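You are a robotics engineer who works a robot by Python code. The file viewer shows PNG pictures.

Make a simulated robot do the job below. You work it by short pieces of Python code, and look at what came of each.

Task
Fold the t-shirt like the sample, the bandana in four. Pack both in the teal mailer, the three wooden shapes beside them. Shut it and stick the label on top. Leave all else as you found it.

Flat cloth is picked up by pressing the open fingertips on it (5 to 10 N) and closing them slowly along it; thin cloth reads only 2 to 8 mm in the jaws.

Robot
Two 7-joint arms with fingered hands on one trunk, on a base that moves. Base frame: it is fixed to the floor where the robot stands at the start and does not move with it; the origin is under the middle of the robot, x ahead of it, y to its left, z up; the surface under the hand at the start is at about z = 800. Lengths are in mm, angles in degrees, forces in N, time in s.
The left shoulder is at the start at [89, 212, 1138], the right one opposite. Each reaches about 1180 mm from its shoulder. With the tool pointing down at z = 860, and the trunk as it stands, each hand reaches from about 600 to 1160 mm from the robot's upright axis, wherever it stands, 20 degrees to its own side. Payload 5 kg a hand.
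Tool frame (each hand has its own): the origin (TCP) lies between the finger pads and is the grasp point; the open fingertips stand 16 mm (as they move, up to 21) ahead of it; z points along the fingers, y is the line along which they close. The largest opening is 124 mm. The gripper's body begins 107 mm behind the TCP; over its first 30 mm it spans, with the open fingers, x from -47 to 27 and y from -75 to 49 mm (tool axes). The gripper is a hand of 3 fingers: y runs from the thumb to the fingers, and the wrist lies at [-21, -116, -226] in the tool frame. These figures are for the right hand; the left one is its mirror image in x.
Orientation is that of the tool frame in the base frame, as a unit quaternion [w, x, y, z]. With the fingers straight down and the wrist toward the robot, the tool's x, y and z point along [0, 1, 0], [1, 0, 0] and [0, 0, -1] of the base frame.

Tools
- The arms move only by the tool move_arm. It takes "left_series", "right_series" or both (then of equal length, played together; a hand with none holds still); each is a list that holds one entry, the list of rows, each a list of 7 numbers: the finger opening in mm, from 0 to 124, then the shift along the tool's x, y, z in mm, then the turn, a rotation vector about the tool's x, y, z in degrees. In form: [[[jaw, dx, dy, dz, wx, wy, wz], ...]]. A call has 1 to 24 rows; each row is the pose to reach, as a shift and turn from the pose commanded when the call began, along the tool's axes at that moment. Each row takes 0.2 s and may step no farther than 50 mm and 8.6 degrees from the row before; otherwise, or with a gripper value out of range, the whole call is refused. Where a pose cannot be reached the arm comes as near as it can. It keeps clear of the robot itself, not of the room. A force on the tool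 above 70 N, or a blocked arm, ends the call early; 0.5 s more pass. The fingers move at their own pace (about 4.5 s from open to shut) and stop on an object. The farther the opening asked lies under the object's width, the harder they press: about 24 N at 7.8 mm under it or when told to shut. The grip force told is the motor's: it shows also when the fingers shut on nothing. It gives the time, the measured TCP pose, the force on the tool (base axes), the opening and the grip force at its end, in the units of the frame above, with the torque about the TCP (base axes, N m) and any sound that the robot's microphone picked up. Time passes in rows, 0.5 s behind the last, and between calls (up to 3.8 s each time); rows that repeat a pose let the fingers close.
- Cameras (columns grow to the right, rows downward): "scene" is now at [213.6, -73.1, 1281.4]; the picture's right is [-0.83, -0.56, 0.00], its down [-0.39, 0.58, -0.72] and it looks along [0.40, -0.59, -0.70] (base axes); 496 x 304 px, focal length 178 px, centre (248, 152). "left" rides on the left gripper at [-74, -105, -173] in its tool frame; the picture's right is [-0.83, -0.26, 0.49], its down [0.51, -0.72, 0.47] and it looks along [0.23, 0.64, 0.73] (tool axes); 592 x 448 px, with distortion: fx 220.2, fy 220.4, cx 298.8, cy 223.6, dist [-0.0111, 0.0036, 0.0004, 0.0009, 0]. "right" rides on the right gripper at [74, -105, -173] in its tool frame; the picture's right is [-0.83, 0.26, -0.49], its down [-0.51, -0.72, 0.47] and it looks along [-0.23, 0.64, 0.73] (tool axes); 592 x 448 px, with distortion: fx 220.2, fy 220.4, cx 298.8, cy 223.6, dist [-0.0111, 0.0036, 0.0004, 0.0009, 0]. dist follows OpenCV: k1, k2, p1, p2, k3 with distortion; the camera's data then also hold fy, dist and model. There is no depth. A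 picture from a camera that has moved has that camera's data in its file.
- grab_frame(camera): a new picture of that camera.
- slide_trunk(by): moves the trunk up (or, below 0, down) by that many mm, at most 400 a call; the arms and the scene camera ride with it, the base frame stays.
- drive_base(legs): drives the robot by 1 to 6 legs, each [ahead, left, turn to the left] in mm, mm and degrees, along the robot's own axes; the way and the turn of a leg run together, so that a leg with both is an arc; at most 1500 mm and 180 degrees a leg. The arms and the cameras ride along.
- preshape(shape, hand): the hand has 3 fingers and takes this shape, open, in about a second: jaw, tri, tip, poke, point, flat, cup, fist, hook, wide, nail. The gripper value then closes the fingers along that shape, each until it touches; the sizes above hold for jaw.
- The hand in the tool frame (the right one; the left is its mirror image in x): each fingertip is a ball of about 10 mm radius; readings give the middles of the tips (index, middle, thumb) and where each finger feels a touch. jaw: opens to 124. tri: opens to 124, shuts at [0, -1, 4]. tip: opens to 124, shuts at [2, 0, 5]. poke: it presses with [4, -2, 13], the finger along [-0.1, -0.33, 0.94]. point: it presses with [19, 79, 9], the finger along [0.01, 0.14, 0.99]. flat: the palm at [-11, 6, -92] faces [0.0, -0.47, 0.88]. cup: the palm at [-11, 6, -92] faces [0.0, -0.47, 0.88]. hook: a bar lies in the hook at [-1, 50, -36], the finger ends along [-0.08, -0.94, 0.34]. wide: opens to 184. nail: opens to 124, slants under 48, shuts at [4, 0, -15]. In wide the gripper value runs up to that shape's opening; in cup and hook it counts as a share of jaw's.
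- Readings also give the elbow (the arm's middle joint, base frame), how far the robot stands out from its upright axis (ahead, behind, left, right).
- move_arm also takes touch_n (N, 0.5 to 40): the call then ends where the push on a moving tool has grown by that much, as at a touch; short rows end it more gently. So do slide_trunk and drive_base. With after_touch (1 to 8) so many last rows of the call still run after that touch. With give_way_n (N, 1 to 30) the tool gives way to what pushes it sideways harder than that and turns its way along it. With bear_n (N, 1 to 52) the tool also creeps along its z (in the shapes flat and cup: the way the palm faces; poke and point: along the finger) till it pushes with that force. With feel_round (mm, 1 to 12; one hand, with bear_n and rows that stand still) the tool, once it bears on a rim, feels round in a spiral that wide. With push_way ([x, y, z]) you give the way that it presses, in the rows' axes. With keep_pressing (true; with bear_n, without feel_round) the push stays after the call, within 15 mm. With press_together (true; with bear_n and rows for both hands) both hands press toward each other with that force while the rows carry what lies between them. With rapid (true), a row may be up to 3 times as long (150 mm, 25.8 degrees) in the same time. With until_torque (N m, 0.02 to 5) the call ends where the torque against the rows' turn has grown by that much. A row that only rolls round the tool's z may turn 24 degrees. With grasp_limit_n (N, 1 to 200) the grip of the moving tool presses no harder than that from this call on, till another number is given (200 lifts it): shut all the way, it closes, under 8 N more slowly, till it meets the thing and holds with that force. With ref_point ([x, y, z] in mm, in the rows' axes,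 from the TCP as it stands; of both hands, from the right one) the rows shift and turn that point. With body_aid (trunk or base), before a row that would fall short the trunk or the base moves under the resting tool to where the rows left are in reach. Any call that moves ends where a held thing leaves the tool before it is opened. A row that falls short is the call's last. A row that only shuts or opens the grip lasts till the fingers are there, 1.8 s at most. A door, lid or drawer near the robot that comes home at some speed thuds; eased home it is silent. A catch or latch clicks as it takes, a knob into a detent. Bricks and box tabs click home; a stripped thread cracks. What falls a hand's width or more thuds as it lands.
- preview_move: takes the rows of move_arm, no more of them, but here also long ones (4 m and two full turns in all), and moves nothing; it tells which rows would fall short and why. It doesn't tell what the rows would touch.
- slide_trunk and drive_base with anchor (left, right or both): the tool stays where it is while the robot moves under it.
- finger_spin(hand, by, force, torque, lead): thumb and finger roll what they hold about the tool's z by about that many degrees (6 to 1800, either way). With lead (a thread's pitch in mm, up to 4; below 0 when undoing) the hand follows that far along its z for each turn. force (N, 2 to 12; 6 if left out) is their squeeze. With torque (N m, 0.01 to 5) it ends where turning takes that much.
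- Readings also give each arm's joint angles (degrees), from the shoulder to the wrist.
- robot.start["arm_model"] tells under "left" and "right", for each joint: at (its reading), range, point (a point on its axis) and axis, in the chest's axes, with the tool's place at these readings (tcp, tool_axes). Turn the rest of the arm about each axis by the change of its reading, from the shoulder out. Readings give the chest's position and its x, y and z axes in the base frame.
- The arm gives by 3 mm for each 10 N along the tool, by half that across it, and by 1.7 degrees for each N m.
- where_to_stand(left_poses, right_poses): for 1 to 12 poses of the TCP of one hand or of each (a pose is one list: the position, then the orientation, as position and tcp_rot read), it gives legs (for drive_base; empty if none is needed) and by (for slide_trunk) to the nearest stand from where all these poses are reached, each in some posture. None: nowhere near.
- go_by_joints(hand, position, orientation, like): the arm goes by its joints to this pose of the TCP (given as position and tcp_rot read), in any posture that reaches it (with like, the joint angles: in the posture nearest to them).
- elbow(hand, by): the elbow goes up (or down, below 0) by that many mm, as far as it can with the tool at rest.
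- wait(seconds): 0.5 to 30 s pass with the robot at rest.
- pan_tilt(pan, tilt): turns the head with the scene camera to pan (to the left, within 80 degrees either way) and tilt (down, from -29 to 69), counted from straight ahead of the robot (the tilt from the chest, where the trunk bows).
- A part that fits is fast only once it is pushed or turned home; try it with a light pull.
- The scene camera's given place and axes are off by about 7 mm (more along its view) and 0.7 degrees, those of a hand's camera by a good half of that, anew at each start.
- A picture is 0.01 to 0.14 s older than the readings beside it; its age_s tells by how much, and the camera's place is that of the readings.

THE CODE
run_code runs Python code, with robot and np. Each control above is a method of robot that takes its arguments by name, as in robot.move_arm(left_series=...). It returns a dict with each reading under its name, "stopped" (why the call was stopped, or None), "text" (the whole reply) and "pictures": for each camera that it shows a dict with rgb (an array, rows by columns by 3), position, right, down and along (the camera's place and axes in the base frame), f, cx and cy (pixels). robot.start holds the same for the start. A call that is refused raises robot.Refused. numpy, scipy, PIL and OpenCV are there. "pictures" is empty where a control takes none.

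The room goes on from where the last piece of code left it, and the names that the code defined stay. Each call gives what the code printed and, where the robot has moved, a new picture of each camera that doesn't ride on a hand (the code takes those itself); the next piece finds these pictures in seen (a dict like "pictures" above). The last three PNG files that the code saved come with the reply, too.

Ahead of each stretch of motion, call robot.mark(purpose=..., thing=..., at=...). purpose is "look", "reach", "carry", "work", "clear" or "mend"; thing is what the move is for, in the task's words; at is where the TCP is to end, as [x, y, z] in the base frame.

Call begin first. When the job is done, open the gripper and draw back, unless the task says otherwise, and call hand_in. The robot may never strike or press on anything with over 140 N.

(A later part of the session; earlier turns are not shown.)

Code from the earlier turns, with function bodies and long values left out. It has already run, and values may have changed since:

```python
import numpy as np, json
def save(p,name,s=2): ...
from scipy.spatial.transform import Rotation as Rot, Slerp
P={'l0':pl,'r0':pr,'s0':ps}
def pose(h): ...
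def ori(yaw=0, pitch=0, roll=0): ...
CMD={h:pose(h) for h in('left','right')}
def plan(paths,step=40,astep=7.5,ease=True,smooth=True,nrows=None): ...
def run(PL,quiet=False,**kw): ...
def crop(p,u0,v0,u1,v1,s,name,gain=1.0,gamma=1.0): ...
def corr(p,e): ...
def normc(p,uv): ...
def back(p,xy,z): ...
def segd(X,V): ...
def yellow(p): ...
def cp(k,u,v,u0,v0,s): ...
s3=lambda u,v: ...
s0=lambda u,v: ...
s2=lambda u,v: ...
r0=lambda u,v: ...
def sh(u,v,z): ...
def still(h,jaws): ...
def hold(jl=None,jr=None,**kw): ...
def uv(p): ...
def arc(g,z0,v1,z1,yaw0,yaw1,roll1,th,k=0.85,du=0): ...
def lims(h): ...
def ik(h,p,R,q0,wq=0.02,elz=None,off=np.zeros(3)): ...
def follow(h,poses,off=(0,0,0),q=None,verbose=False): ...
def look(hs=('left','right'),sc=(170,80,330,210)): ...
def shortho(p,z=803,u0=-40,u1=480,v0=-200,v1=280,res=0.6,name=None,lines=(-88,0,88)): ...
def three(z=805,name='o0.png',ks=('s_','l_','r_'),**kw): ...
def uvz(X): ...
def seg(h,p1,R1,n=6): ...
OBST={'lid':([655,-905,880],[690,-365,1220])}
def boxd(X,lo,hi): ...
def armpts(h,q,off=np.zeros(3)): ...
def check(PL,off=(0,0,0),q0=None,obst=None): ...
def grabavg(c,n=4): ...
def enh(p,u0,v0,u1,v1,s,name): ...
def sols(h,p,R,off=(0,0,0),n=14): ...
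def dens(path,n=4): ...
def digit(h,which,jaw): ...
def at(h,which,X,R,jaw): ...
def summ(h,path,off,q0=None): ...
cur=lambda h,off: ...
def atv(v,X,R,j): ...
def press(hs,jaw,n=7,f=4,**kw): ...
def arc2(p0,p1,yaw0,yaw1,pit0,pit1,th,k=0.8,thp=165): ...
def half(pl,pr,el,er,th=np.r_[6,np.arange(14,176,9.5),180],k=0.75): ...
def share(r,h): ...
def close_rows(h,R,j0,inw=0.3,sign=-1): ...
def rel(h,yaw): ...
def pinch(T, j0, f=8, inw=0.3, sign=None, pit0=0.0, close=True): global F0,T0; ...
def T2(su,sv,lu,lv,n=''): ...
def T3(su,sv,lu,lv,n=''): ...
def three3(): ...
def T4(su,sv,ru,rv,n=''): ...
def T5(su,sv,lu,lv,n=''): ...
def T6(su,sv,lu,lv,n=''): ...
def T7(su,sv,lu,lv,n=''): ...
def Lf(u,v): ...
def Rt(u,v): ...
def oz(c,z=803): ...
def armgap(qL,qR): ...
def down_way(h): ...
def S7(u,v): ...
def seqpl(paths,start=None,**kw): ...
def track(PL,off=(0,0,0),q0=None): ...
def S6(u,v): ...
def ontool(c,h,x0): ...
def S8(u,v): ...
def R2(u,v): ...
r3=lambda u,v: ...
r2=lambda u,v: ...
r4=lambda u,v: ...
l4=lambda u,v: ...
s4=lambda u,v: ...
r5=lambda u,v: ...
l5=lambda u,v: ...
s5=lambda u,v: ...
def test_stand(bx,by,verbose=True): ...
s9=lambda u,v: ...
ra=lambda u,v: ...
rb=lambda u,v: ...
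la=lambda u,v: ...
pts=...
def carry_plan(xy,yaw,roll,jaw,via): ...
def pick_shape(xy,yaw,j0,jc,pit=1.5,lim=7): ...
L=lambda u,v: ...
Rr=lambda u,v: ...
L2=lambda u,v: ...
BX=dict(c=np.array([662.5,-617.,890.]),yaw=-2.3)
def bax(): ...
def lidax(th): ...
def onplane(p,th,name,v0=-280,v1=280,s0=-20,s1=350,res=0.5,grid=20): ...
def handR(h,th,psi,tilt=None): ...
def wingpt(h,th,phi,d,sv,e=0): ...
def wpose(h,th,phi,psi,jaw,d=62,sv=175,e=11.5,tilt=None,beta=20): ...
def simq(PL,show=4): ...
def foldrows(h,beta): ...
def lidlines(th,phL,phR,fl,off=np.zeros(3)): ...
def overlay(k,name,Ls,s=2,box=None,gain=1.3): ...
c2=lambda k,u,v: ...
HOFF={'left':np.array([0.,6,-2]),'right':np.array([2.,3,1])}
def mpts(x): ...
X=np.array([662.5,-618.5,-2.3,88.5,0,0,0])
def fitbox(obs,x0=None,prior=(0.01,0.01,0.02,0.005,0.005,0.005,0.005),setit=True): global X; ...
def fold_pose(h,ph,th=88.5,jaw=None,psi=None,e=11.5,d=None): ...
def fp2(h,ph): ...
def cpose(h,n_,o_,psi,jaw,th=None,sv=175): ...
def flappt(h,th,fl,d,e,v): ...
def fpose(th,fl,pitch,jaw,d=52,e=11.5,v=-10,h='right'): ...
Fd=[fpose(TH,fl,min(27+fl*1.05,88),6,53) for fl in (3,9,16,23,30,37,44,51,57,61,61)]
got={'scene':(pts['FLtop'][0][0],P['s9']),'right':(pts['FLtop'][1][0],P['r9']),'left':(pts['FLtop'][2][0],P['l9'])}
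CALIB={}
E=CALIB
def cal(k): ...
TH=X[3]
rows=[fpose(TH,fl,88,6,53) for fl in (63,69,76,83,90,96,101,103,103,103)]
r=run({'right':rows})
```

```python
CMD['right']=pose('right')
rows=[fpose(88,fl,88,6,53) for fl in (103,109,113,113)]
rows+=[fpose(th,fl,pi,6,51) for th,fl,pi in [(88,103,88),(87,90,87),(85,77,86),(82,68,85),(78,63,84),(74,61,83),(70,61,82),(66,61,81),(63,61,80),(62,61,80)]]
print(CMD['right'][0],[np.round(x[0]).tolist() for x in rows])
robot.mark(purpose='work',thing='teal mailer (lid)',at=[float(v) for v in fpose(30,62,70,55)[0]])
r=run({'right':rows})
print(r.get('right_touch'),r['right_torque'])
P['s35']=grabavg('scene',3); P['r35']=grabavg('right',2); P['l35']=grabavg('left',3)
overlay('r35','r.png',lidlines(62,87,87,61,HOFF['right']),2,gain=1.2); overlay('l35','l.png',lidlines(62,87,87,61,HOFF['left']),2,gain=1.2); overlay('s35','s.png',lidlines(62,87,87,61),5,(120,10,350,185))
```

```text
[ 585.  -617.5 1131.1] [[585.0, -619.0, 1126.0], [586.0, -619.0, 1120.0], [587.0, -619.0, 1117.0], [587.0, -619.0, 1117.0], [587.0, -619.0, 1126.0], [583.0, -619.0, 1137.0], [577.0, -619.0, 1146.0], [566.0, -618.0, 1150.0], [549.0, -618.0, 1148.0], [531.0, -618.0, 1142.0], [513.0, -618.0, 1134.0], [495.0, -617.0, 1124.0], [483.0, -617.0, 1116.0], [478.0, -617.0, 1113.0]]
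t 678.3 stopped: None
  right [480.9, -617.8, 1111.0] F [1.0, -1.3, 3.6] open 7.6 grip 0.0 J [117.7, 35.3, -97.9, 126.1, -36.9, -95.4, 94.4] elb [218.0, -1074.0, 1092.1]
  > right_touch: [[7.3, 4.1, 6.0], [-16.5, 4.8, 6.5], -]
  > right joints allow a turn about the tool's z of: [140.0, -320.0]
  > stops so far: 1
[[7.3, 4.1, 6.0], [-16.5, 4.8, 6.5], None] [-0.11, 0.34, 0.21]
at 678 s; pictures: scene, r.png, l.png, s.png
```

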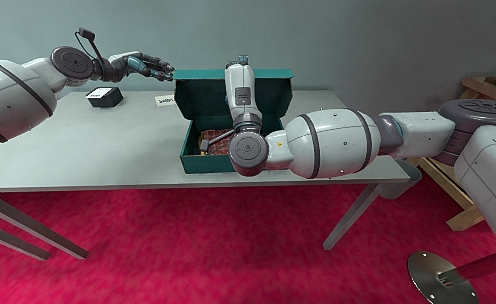

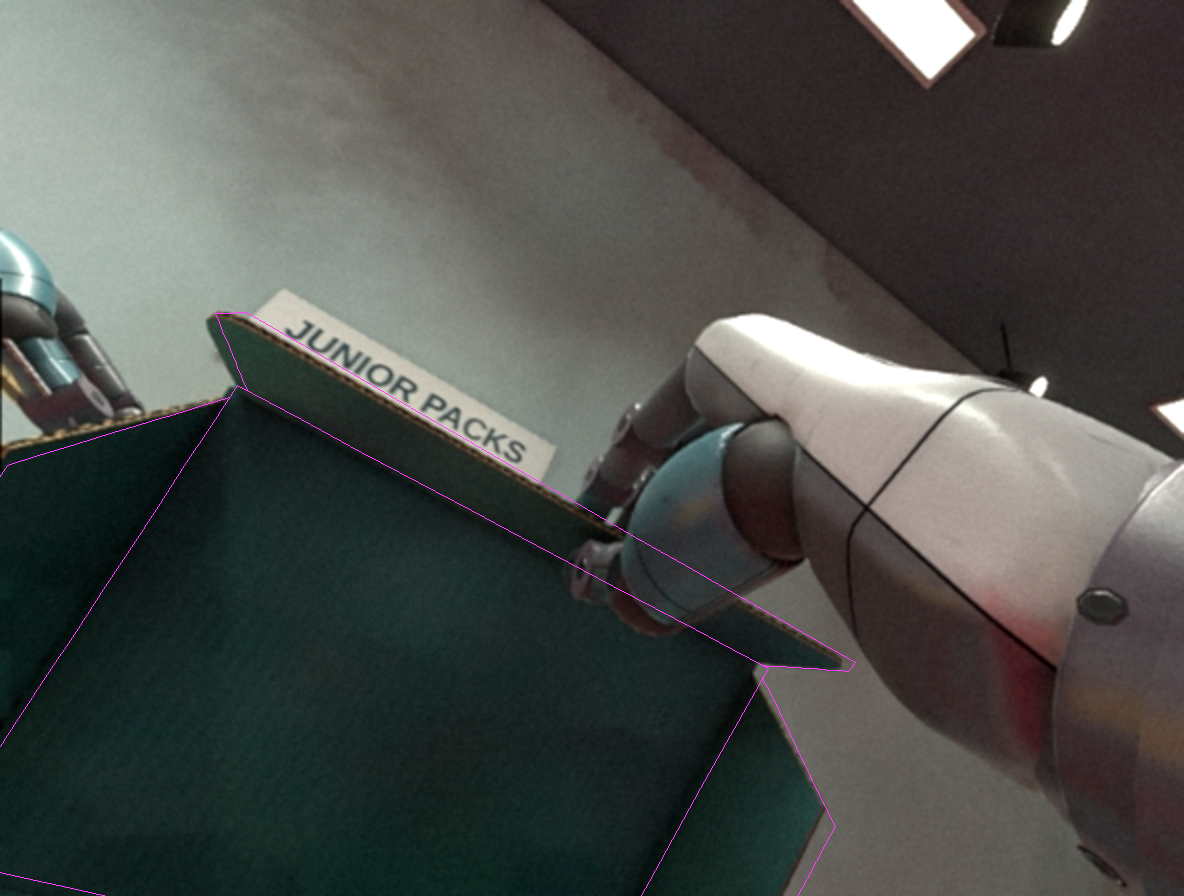

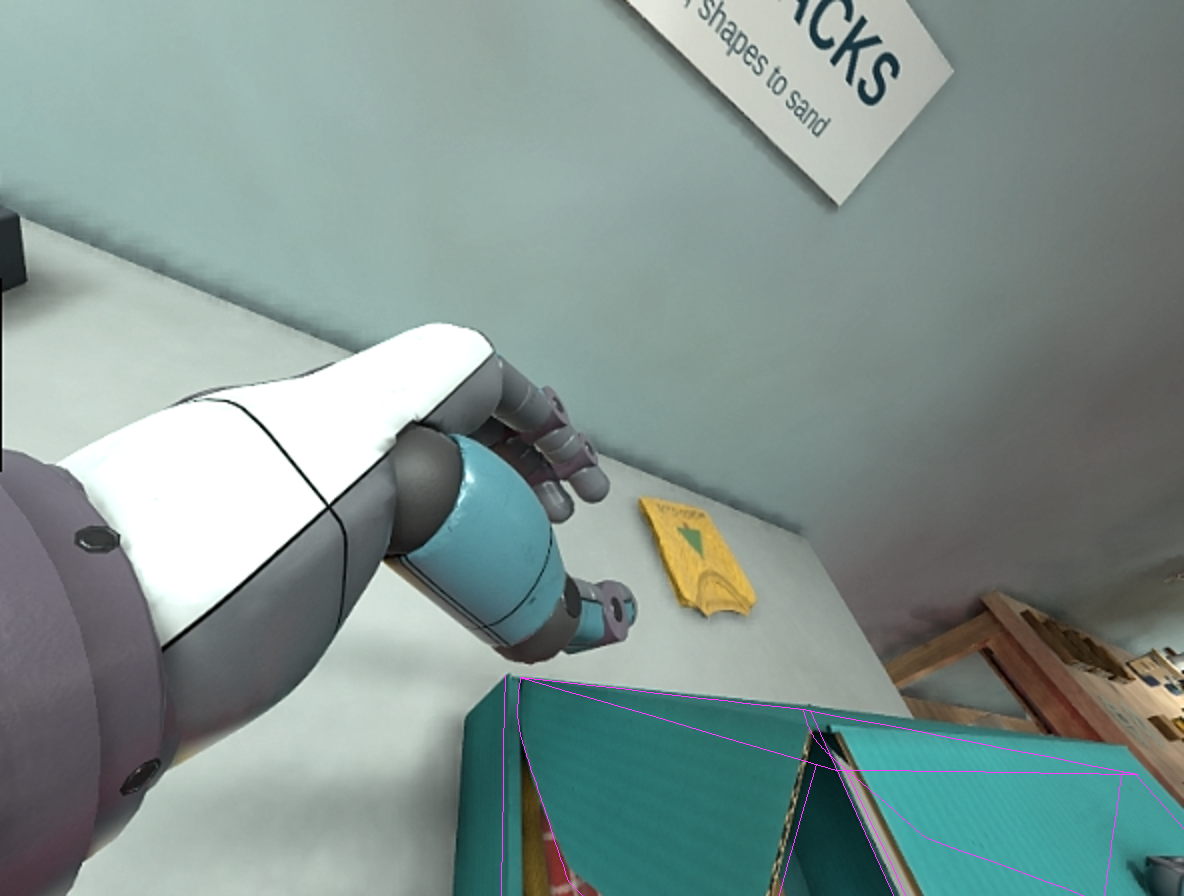

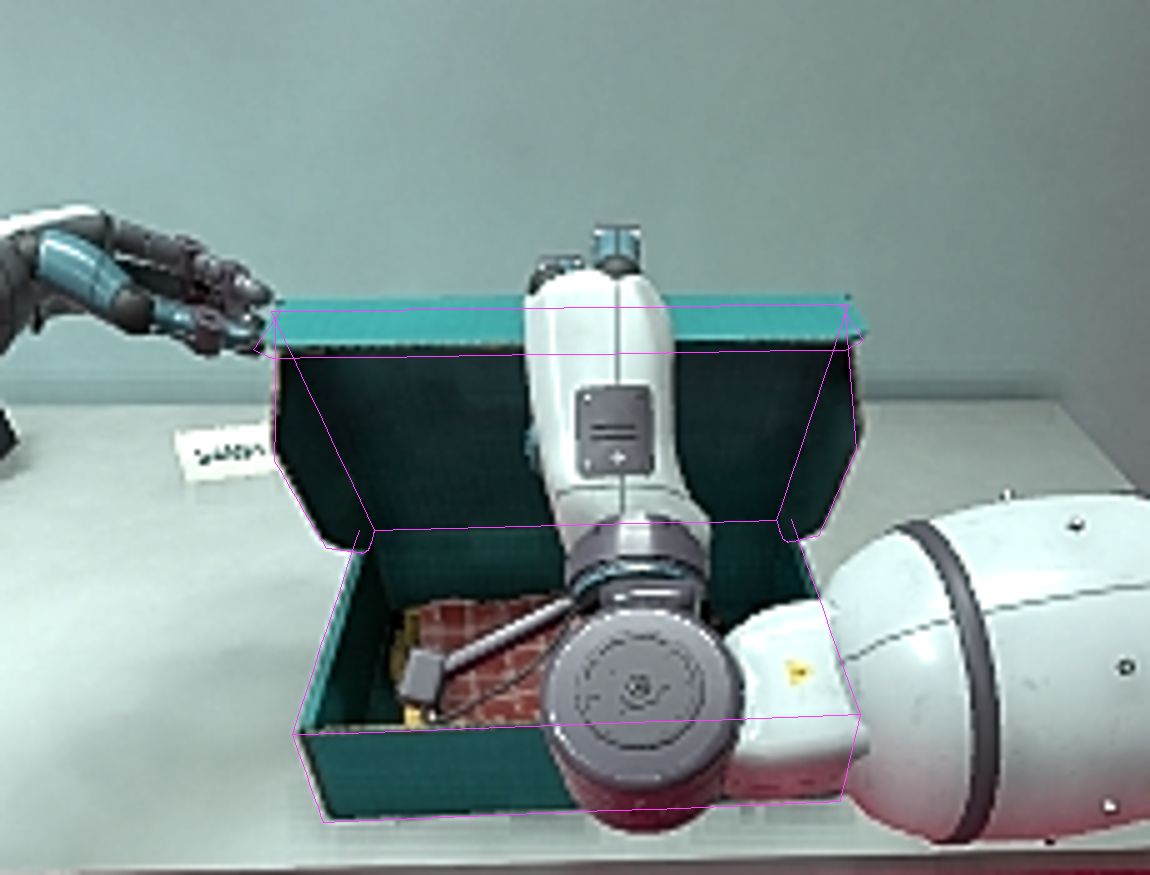

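```python
P['l35']=grabavg('left',8); P['s35']=grabavg('scene',8)
crop(P['l35'],225,325,325,448,8,'l.png',gain=1.3)
crop(P['s35'],170,95,300,140,10,'s.png',gain=1.6)
```

```text
at 678 s; pictures: l.png, s.png
```

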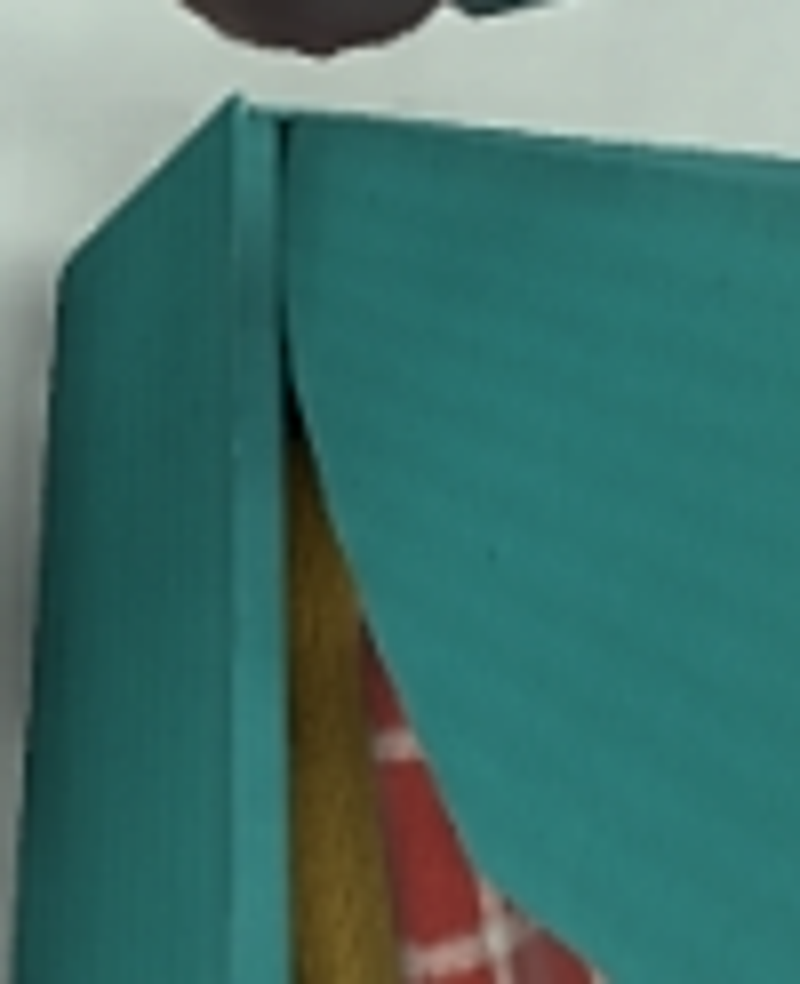

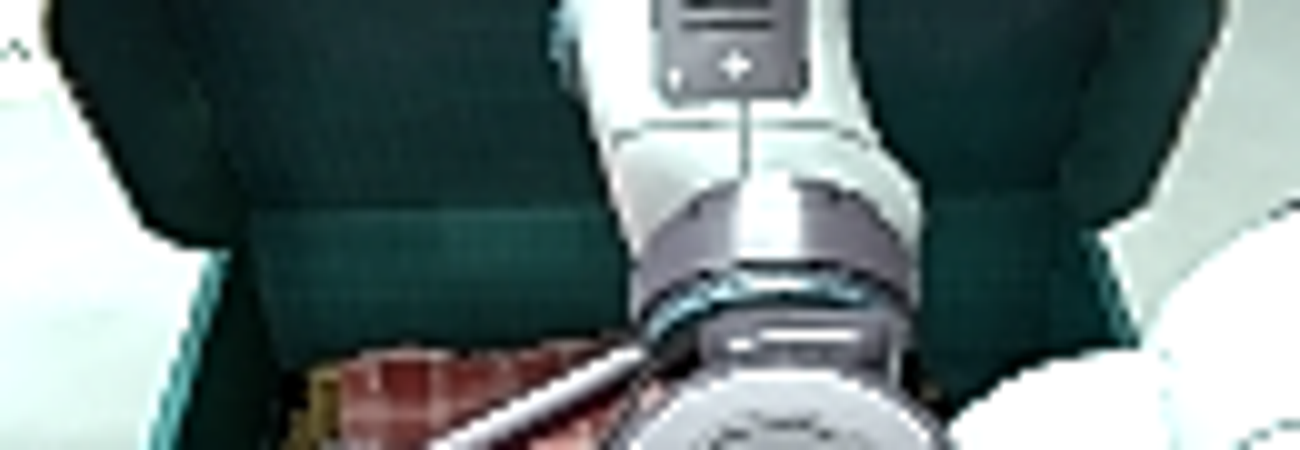

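```python
def fpose(th,fl,pitch,jaw,d=48,e=9,v=-5,h='right',yaw=0):
    return at(h,'fingers',flappt(h,th,fl,d,e,v),ori(BX['yaw']+yaw,pitch,0),jaw)
def keeper(pitch,jaw,n_=13,z_=-16,v=15,yaw=-8):
    f,l,u=bax(); return at('left','fingers',BX['c']+HOFF['left']+n_*f+z_*u+v*l,ori(yaw,pitch,0),jaw)
print(CMD['right'][0],fpose(62,61,80,6,51,11.5,-10)[0],fpose(63,63,80,6,50,9,-10)[0])
Wr=[fpose(th,fl,pi,j,49,9,-10,yaw=y) for th,fl,pi,j,y in [(56,63,78,10,0),(48,63,75,24,1),(40,63,71,38,3),(32,64,66,50,5),(23,65,60,55,6)]]
PLr=plan({'right':Wr},step=17,astep=6)
K0=keeper(-33,86,30,45); K1=keeper(-33,86,22,-16)
PLl=plan({'left':[([650,-400,1075],Slerp([0,1],Rot.concatenate([CMD['left'][1],K0[1]]))(0.35),60),([640,-530,1020],Slerp([0,1],Rot.concatenate([CMD['left'][1],K0[1]]))(0.85),80),K0,K1]},step=35,astep=8)
print(len(PLr['right']),len(PLl['left']),K1[0])
Q=simq(PLr,4); Q2=simq(PLl,4)
push=[fpose(22,fl,60,55,48,9,-10,yaw=6) for fl in (75,90,104)]+[fpose(th,fl,55,55,48,9,-10,yaw=6) for th,fl in((16,102),(13,98))]
Q3=simq({'right':PLr['right']+push},50)
sv_=dict(OBST); OBST.clear(); OBST['box']=([395,-808,800],[655,-424,890]); print(check({'right':PLr['right']+push}),check(PLl)); OBST.update(sv_)
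print(armgap(Q2['left'][-1],Q['right'][-1]),min(armgap(q,Q['right'][-1]) for q in Q2['left']))
```

```text
[ 478.5 -617.2 1112.6] [ 478.5 -617.2 1112.6] [ 483.1 -617.3 1111.3]
14 14 [ 632.1 -593.6  904.5]
right max step [0.9 0.4 0.7 1.3 0.9 1.3 0.5]
    0 [117.7  35.3 -97.9 126.1 -36.9 -95.4  94.4] [  218.1 -1074.3  1091.7]
    4 [ 114.7   35.4 -100.1  131.1  -38.1  -99.6   93.1] [  214.2 -1075.6  1069.2]
    8 [ 111.1   36.4 -102.8  135.4  -38.5 -101.    93.6] [  204.3 -1082.9  1043.4]
    12 [ 107.6   37.6 -105.1  138.2  -36.2 -100.5   94.7] [  192.3 -1091.1  1019.6]
    14 [ 106.3   37.8 -105.7  138.7  -34.9 -100.2   95.2] [  188.4 -1092.8  1011.1]
left max step [4.  6.1 2.6 4.9 1.7 8.6 2.2]
    0 [111.4  57.6 -72.4  86.7 110.4 -28.5  44.9] [  86.3  -18.4 1089.1]
    4 [124.6  47.2 -78.4  73.2 106.3 -58.1  37.8] [ 156.3  -76.9 1152.4]
    8 [132.2  28.4 -88.3  60.3 100.  -79.3  32.8] [ 238.6 -207.  1205.4]
    12 [130.    9.5 -95.6  43.8  95.9 -87.9  25.9] [ 281.7 -359.7 1189.1]
    14 [127.4  11.1 -96.5  47.6  94.8 -84.7  28.1] [ 282.1 -345.9 1166. ]
right max step [1.  0.4 0.9 1.6 4.2 1.3 1. ]
    0 [117.7  35.3 -97.9 126.1 -36.9 -95.4  94.4] [  218.1 -1074.3  1091.7]
    19 [ 103.6   37.8 -107.   134.4  -33.   -96.8   98.5] [  181.5 -1093.2   992.7]
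right ik err 0.0 margin 5.3 table (115, 12, 18) {'box': (74, 13, 18)} q [ 103.6   37.8 -107.   134.4  -33.   -96.8   98.5] elbow [  181.5 -1093.2   992.7]
left ik err 0.0 margin 27.1 table (143, 13, 13) {'box': (65, 13, 13)} q [127.4  11.1 -96.5  47.6  94.8 -84.7  28.1] elbow [ 282.1 -345.9 1166. ]
True True
205.87522073857014 205.87522073857014
at 678 s; pictures: none, as the robot has not moved
```

```python
ths=np.interp(np.arange(14),[0,13],[61,23])
def liddist(Xp,th):
    s,l,n=lidax(th); d=Xp-BX['c']; a=np.stack([d@s,d@l,d@n],-1); return boxd(a,[0,-179,-80],[300,179,2])
g=[]
for i in range(14):
    Xs,rad=armpts('left',Q2['left'][i+1]); p,R,j=PLl['left'][i]
    tips=np.array([p+R.apply(digit('left',w,j)) for w in('thumb','fingers')]+[p+R.apply([0,-80,-70])])
    g.append((round((liddist(Xs,ths[i])-rad).min()),round((liddist(tips,ths[i])-10).min())))
print(g)
robot.mark(purpose='work',thing='teal mailer (lid)',at=[float(v) for v in PLr['right'][-1][0]])
if min(min(x) for x in g)>-1:
    r=run({'left':PLl['left'],'right':PLr['right']})
    print(r.get('right_touch'),r.get('left_touch'))
P['s36']=grabavg('scene',3); P['r36']=grabavg('right',3); P['l36']=grabavg('left',3)
overlay('r36','r.png',lidlines(23,88,88,65,HOFF['right']),2,gain=1.3); overlay('l36','l.png',lidlines(23,88,88,65,HOFF['left']),2,gain=1.2); overlay('s36','s.png',lidlines(23,88,88,65),5,(120,30,350,205))
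```

```text
[(141, 57), (148, 64), (155, 70), (163, 76), (168, 78), (168, 78), (148, 77), (135, 75), (129, 73), (122, 68), (109, 58), (100, 31), (79, 12), (65, 1)]
t 682.4 stopped: None
  left [638.2, -595.8, 923.3] F [4.8, 0.5, 31.9] open 83.2 grip 0.1 J [127.8, 12.1, -94.5, 48.7, 93.6, -83.4, 29.0] elb [280.9, -338.1, 1170.1]
  right [357.9, -617.9, 932.1] F [0.1, -0.8, 1.5] open 54.9 grip 0.0 J [105.9, 37.9, -105.0, 138.4, -34.4, -99.7, 94.9] elb [186.9, -1093.1, 1008.0]
  > left_touch: [[-11.0, 50.6, 16.1], -, [-22.5, -47.7, -78.1]]
  > left joints allow a turn about the tool's z of: [50.0, -60.0]
  > right joints allow a turn about the tool's z of: [120.0, -120.0]
  > stops so far: 1
None [[-11.0, 50.6, 16.1], None, [-22.5, -47.7, -78.1]]
at 682 s; pictures: scene, r.png, l.png, s.png
```

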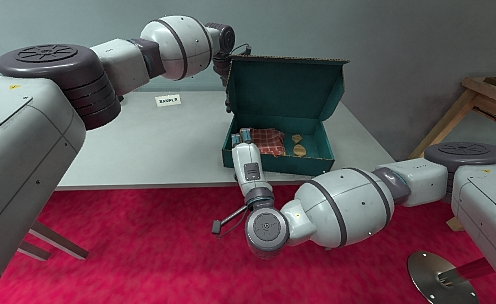

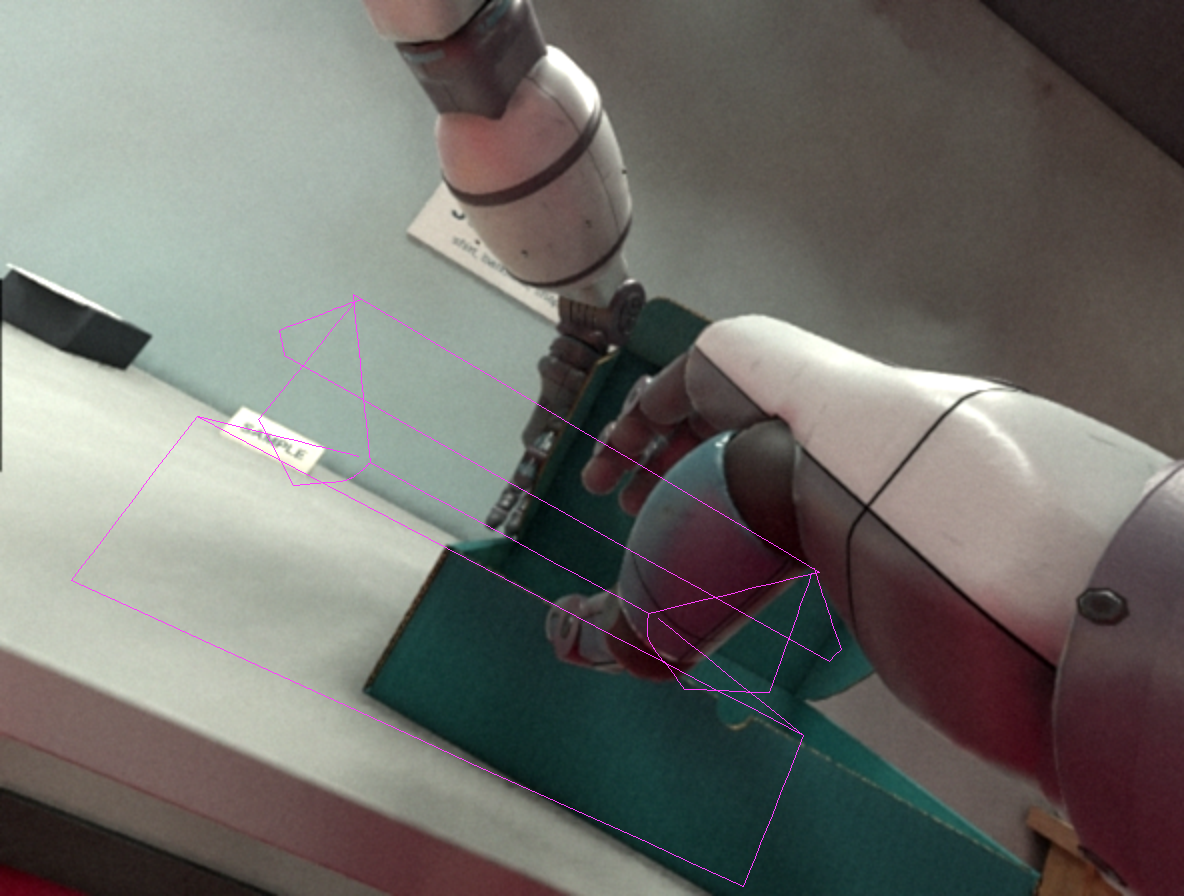

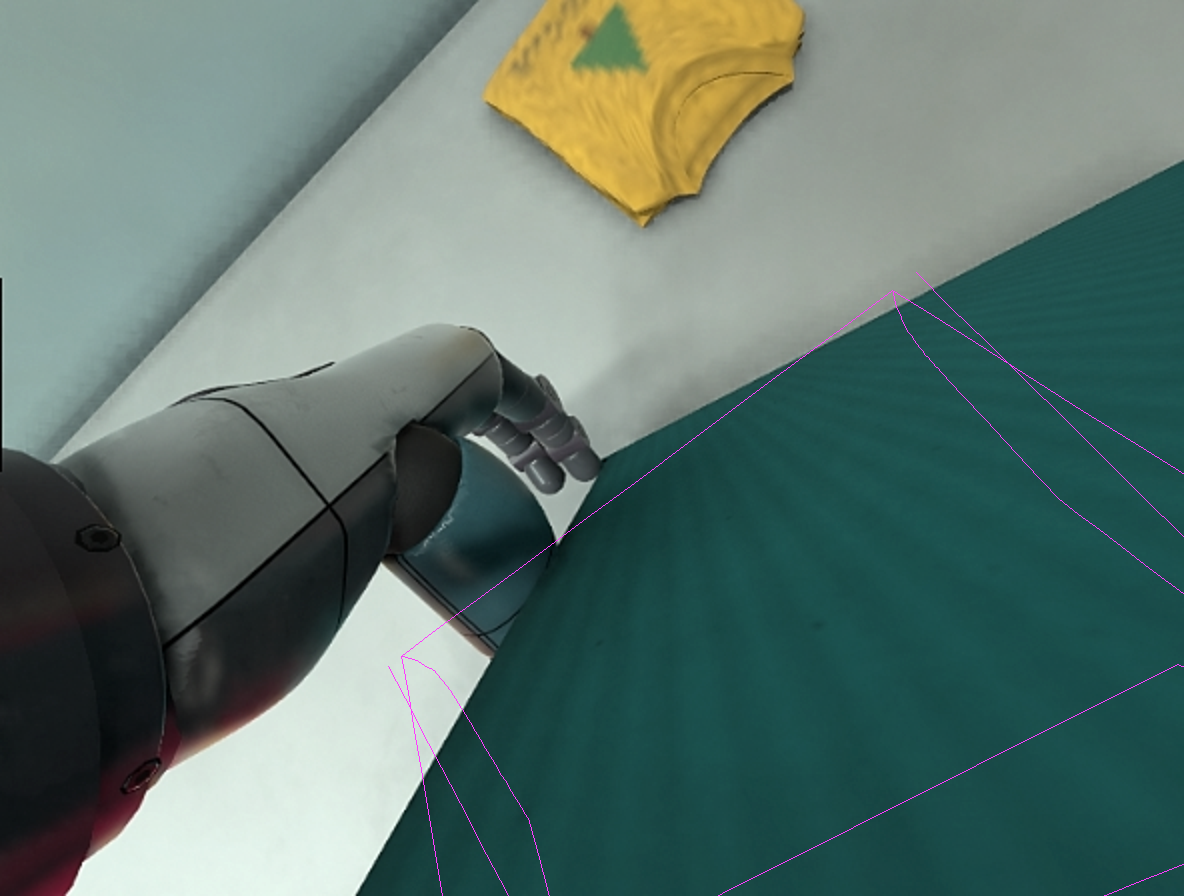

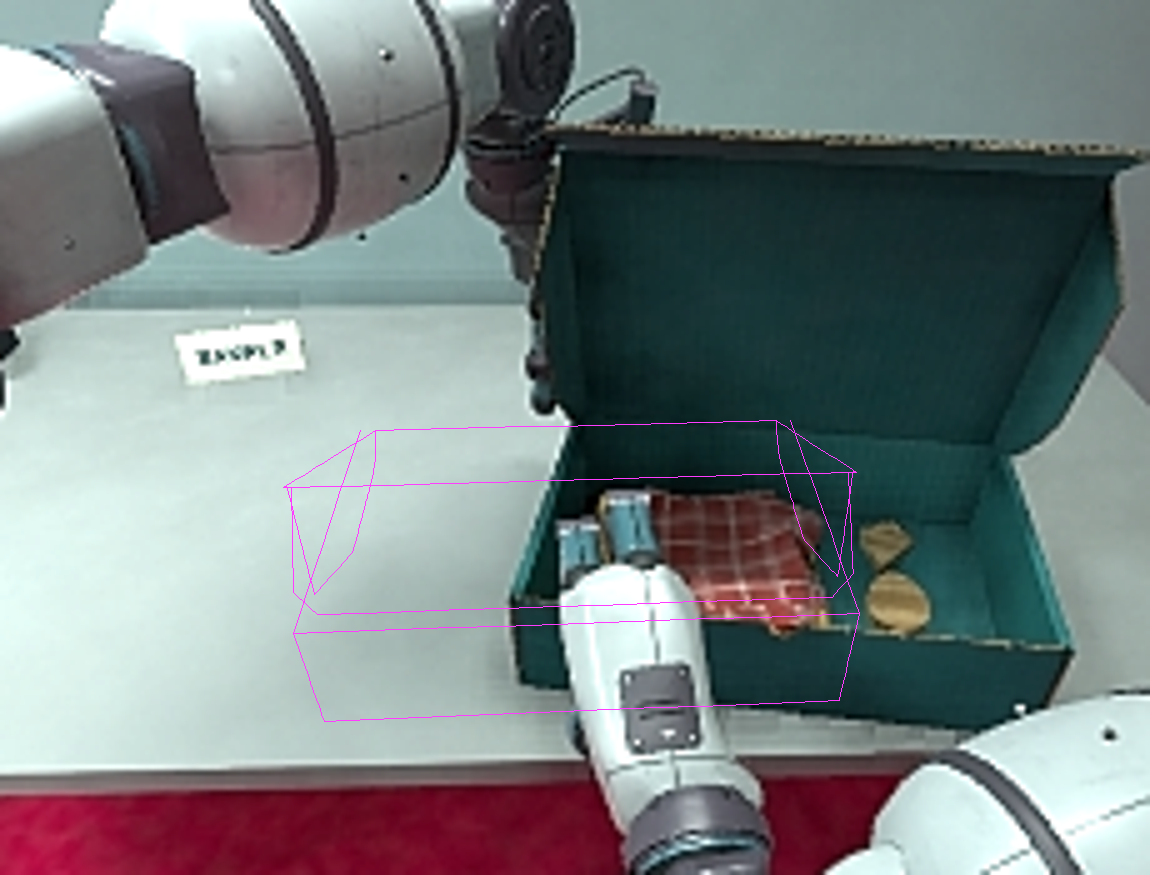

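```python
robot.mark(purpose='mend',thing='teal mailer',at=[650,-540,985])
p,R=pose('left'); Rc=CMD['left'][1]
rows=[(p+[2,2,4],Rc,86),(p+[6,10,20],Rc,86),(p+[10,28,42],Rc,86),(p+[12,48,58],Rc,86),(p+[12,56,62],Rc,86)]
r=run({'left':rows}); print(r.get('left_touch'))
P['s37']=grabavg('scene',6); P['r37']=grabavg('right',3); P['l37']=grabavg('left',3)
crop(P['s37'],190,30,390,200,6,'s.png',gain=1.3); save(P['l37'],'l.png'); save(P['r37'],'r.png')
```

```text
t 683.9 stopped: None
  left [649.5, -539.9, 969.1] F [-0.1, 0.2, -0.1] open 84.6 grip 0.1 J [130.6, 13.0, -94.5, 43.3, 95.8, -88.9, 22.5] elb [276.9, -330.0, 1193.9]
  > left joints allow a turn about the tool's z of: [40.0, -60.0]
  > stops so far: 1
None
at 684 s; pictures: scene, s.png, l.png, r.png
```

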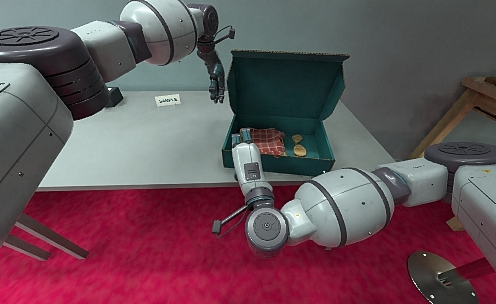

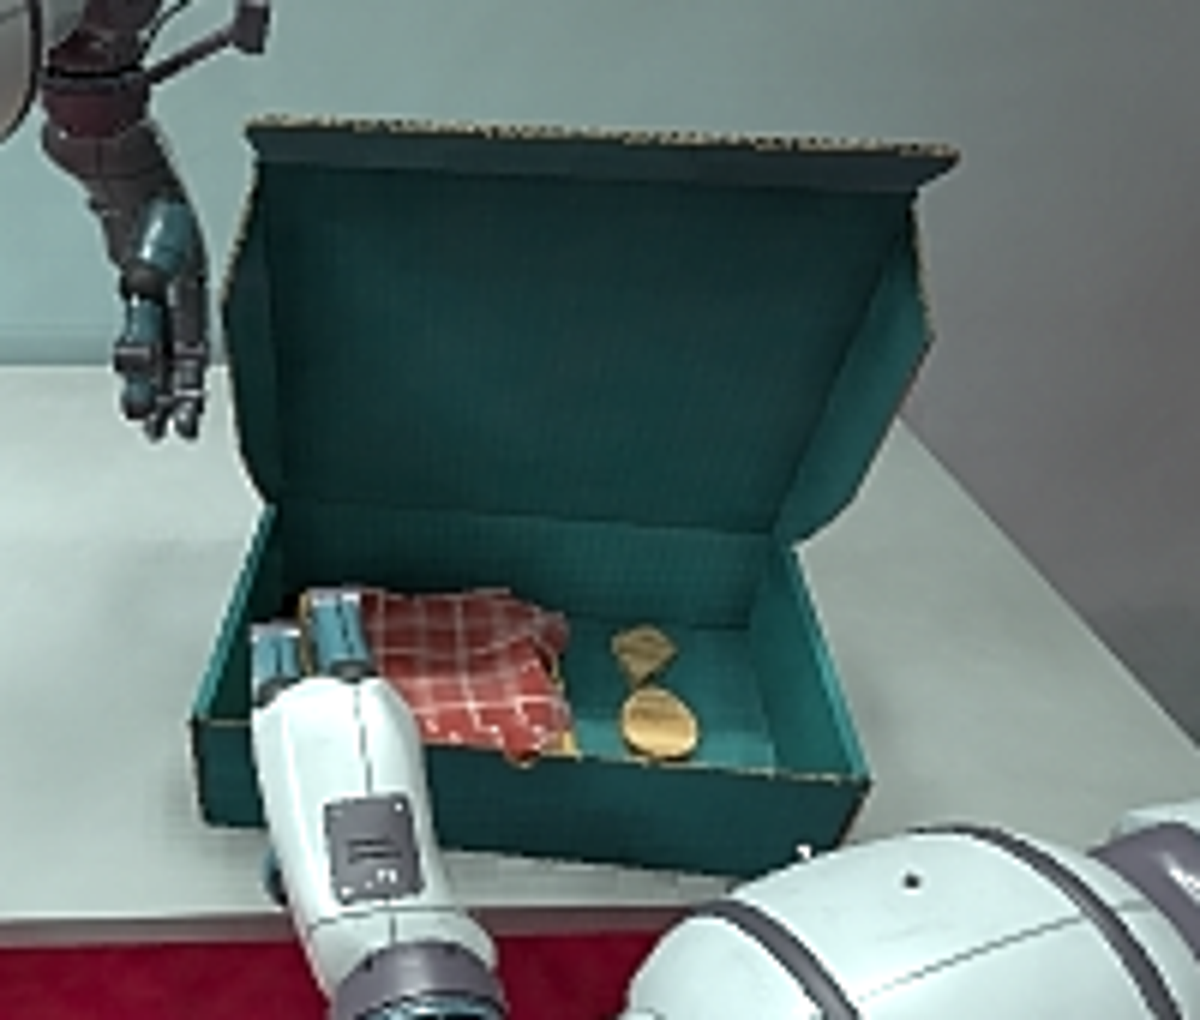

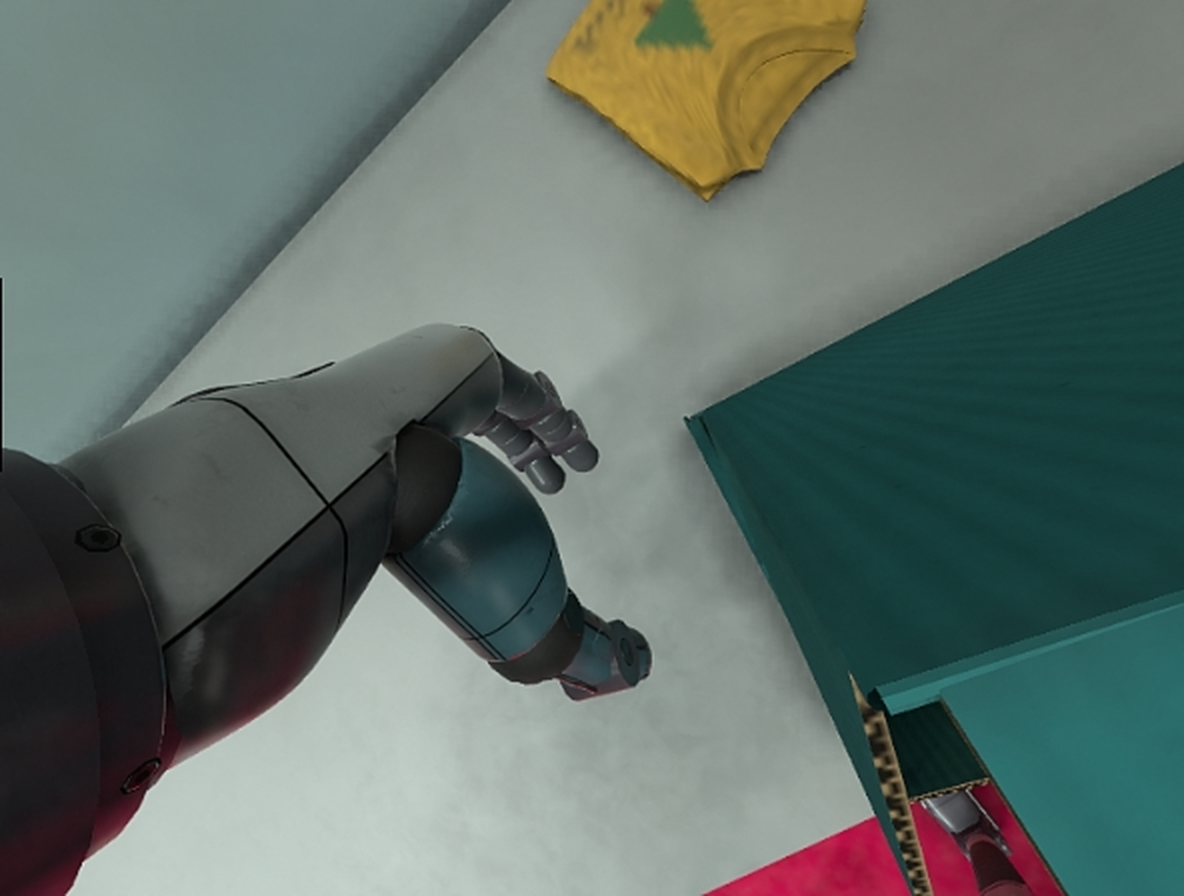

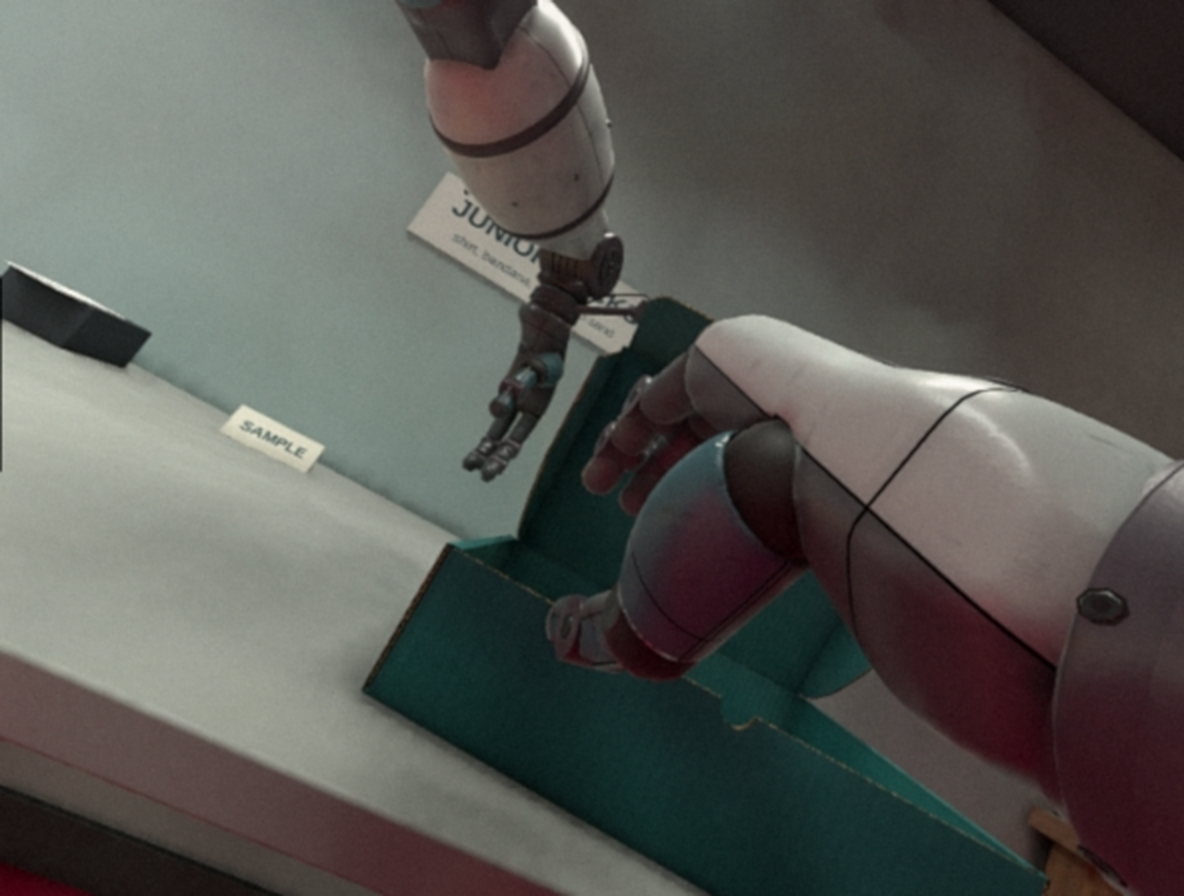

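```python
fitbox([('s37',(190,30,6),dict(FL=(190,718),FR=(875,780),FLb=(205,826),BL=(262,505),BR=(800,543),wL=(222,308),wR=(933,340),fL=(250,130),fR=(955,160),lidR=(916,193))),('r37',(0,0,2),dict(FL=(447,544),FLb=(362,689))),('l37',(0,0,2),dict(BL=(685,419),lidL=(872,692)))],x0=[655,-790,-10,75,88,88,50])
overlay('s37','s.png',lidlines(X[3],X[4],X[5],X[6]),6,(190,30,390,200)); overlay('l37','l.png',lidlines(X[3],X[4],X[5],X[6],HOFF['left']),2); overlay('r37','r.png',lidlines(X[3],X[4],X[5],X[6],HOFF['right']),2)
print({k:v for k,v in mpts(X).items() if k in('FL','FR','BL','BR')})
print([oz(cp('s37',*a,190,30,6),800) for a in [(0,918),(480,912),(660,905)]])
```

```text
cx cy yaw th phL phR flap [ 632.3 -802.6  -12.8   77.9   83.2   85.7   55.7] res [0.7 2.4 0.8 2.7 0.6 2.3 0.1 0.5 0.8 2.9 2.8 2.9 1.9 0.3]
{'FL': array([ 425.5, -561.8,  889. ]), 'BL': array([ 674.2, -618.3,  889. ]), 'FR': array([ 341.7, -930.4,  889. ]), 'BR': array([ 590.4, -986.9,  889. ])}
[array([ 361. , -448.5,  800. ]), array([ 346.2, -726.5,  800. ]), array([ 344.1, -833.1,  800. ])]
at 684 s; pictures: s.png, l.png, r.png
```

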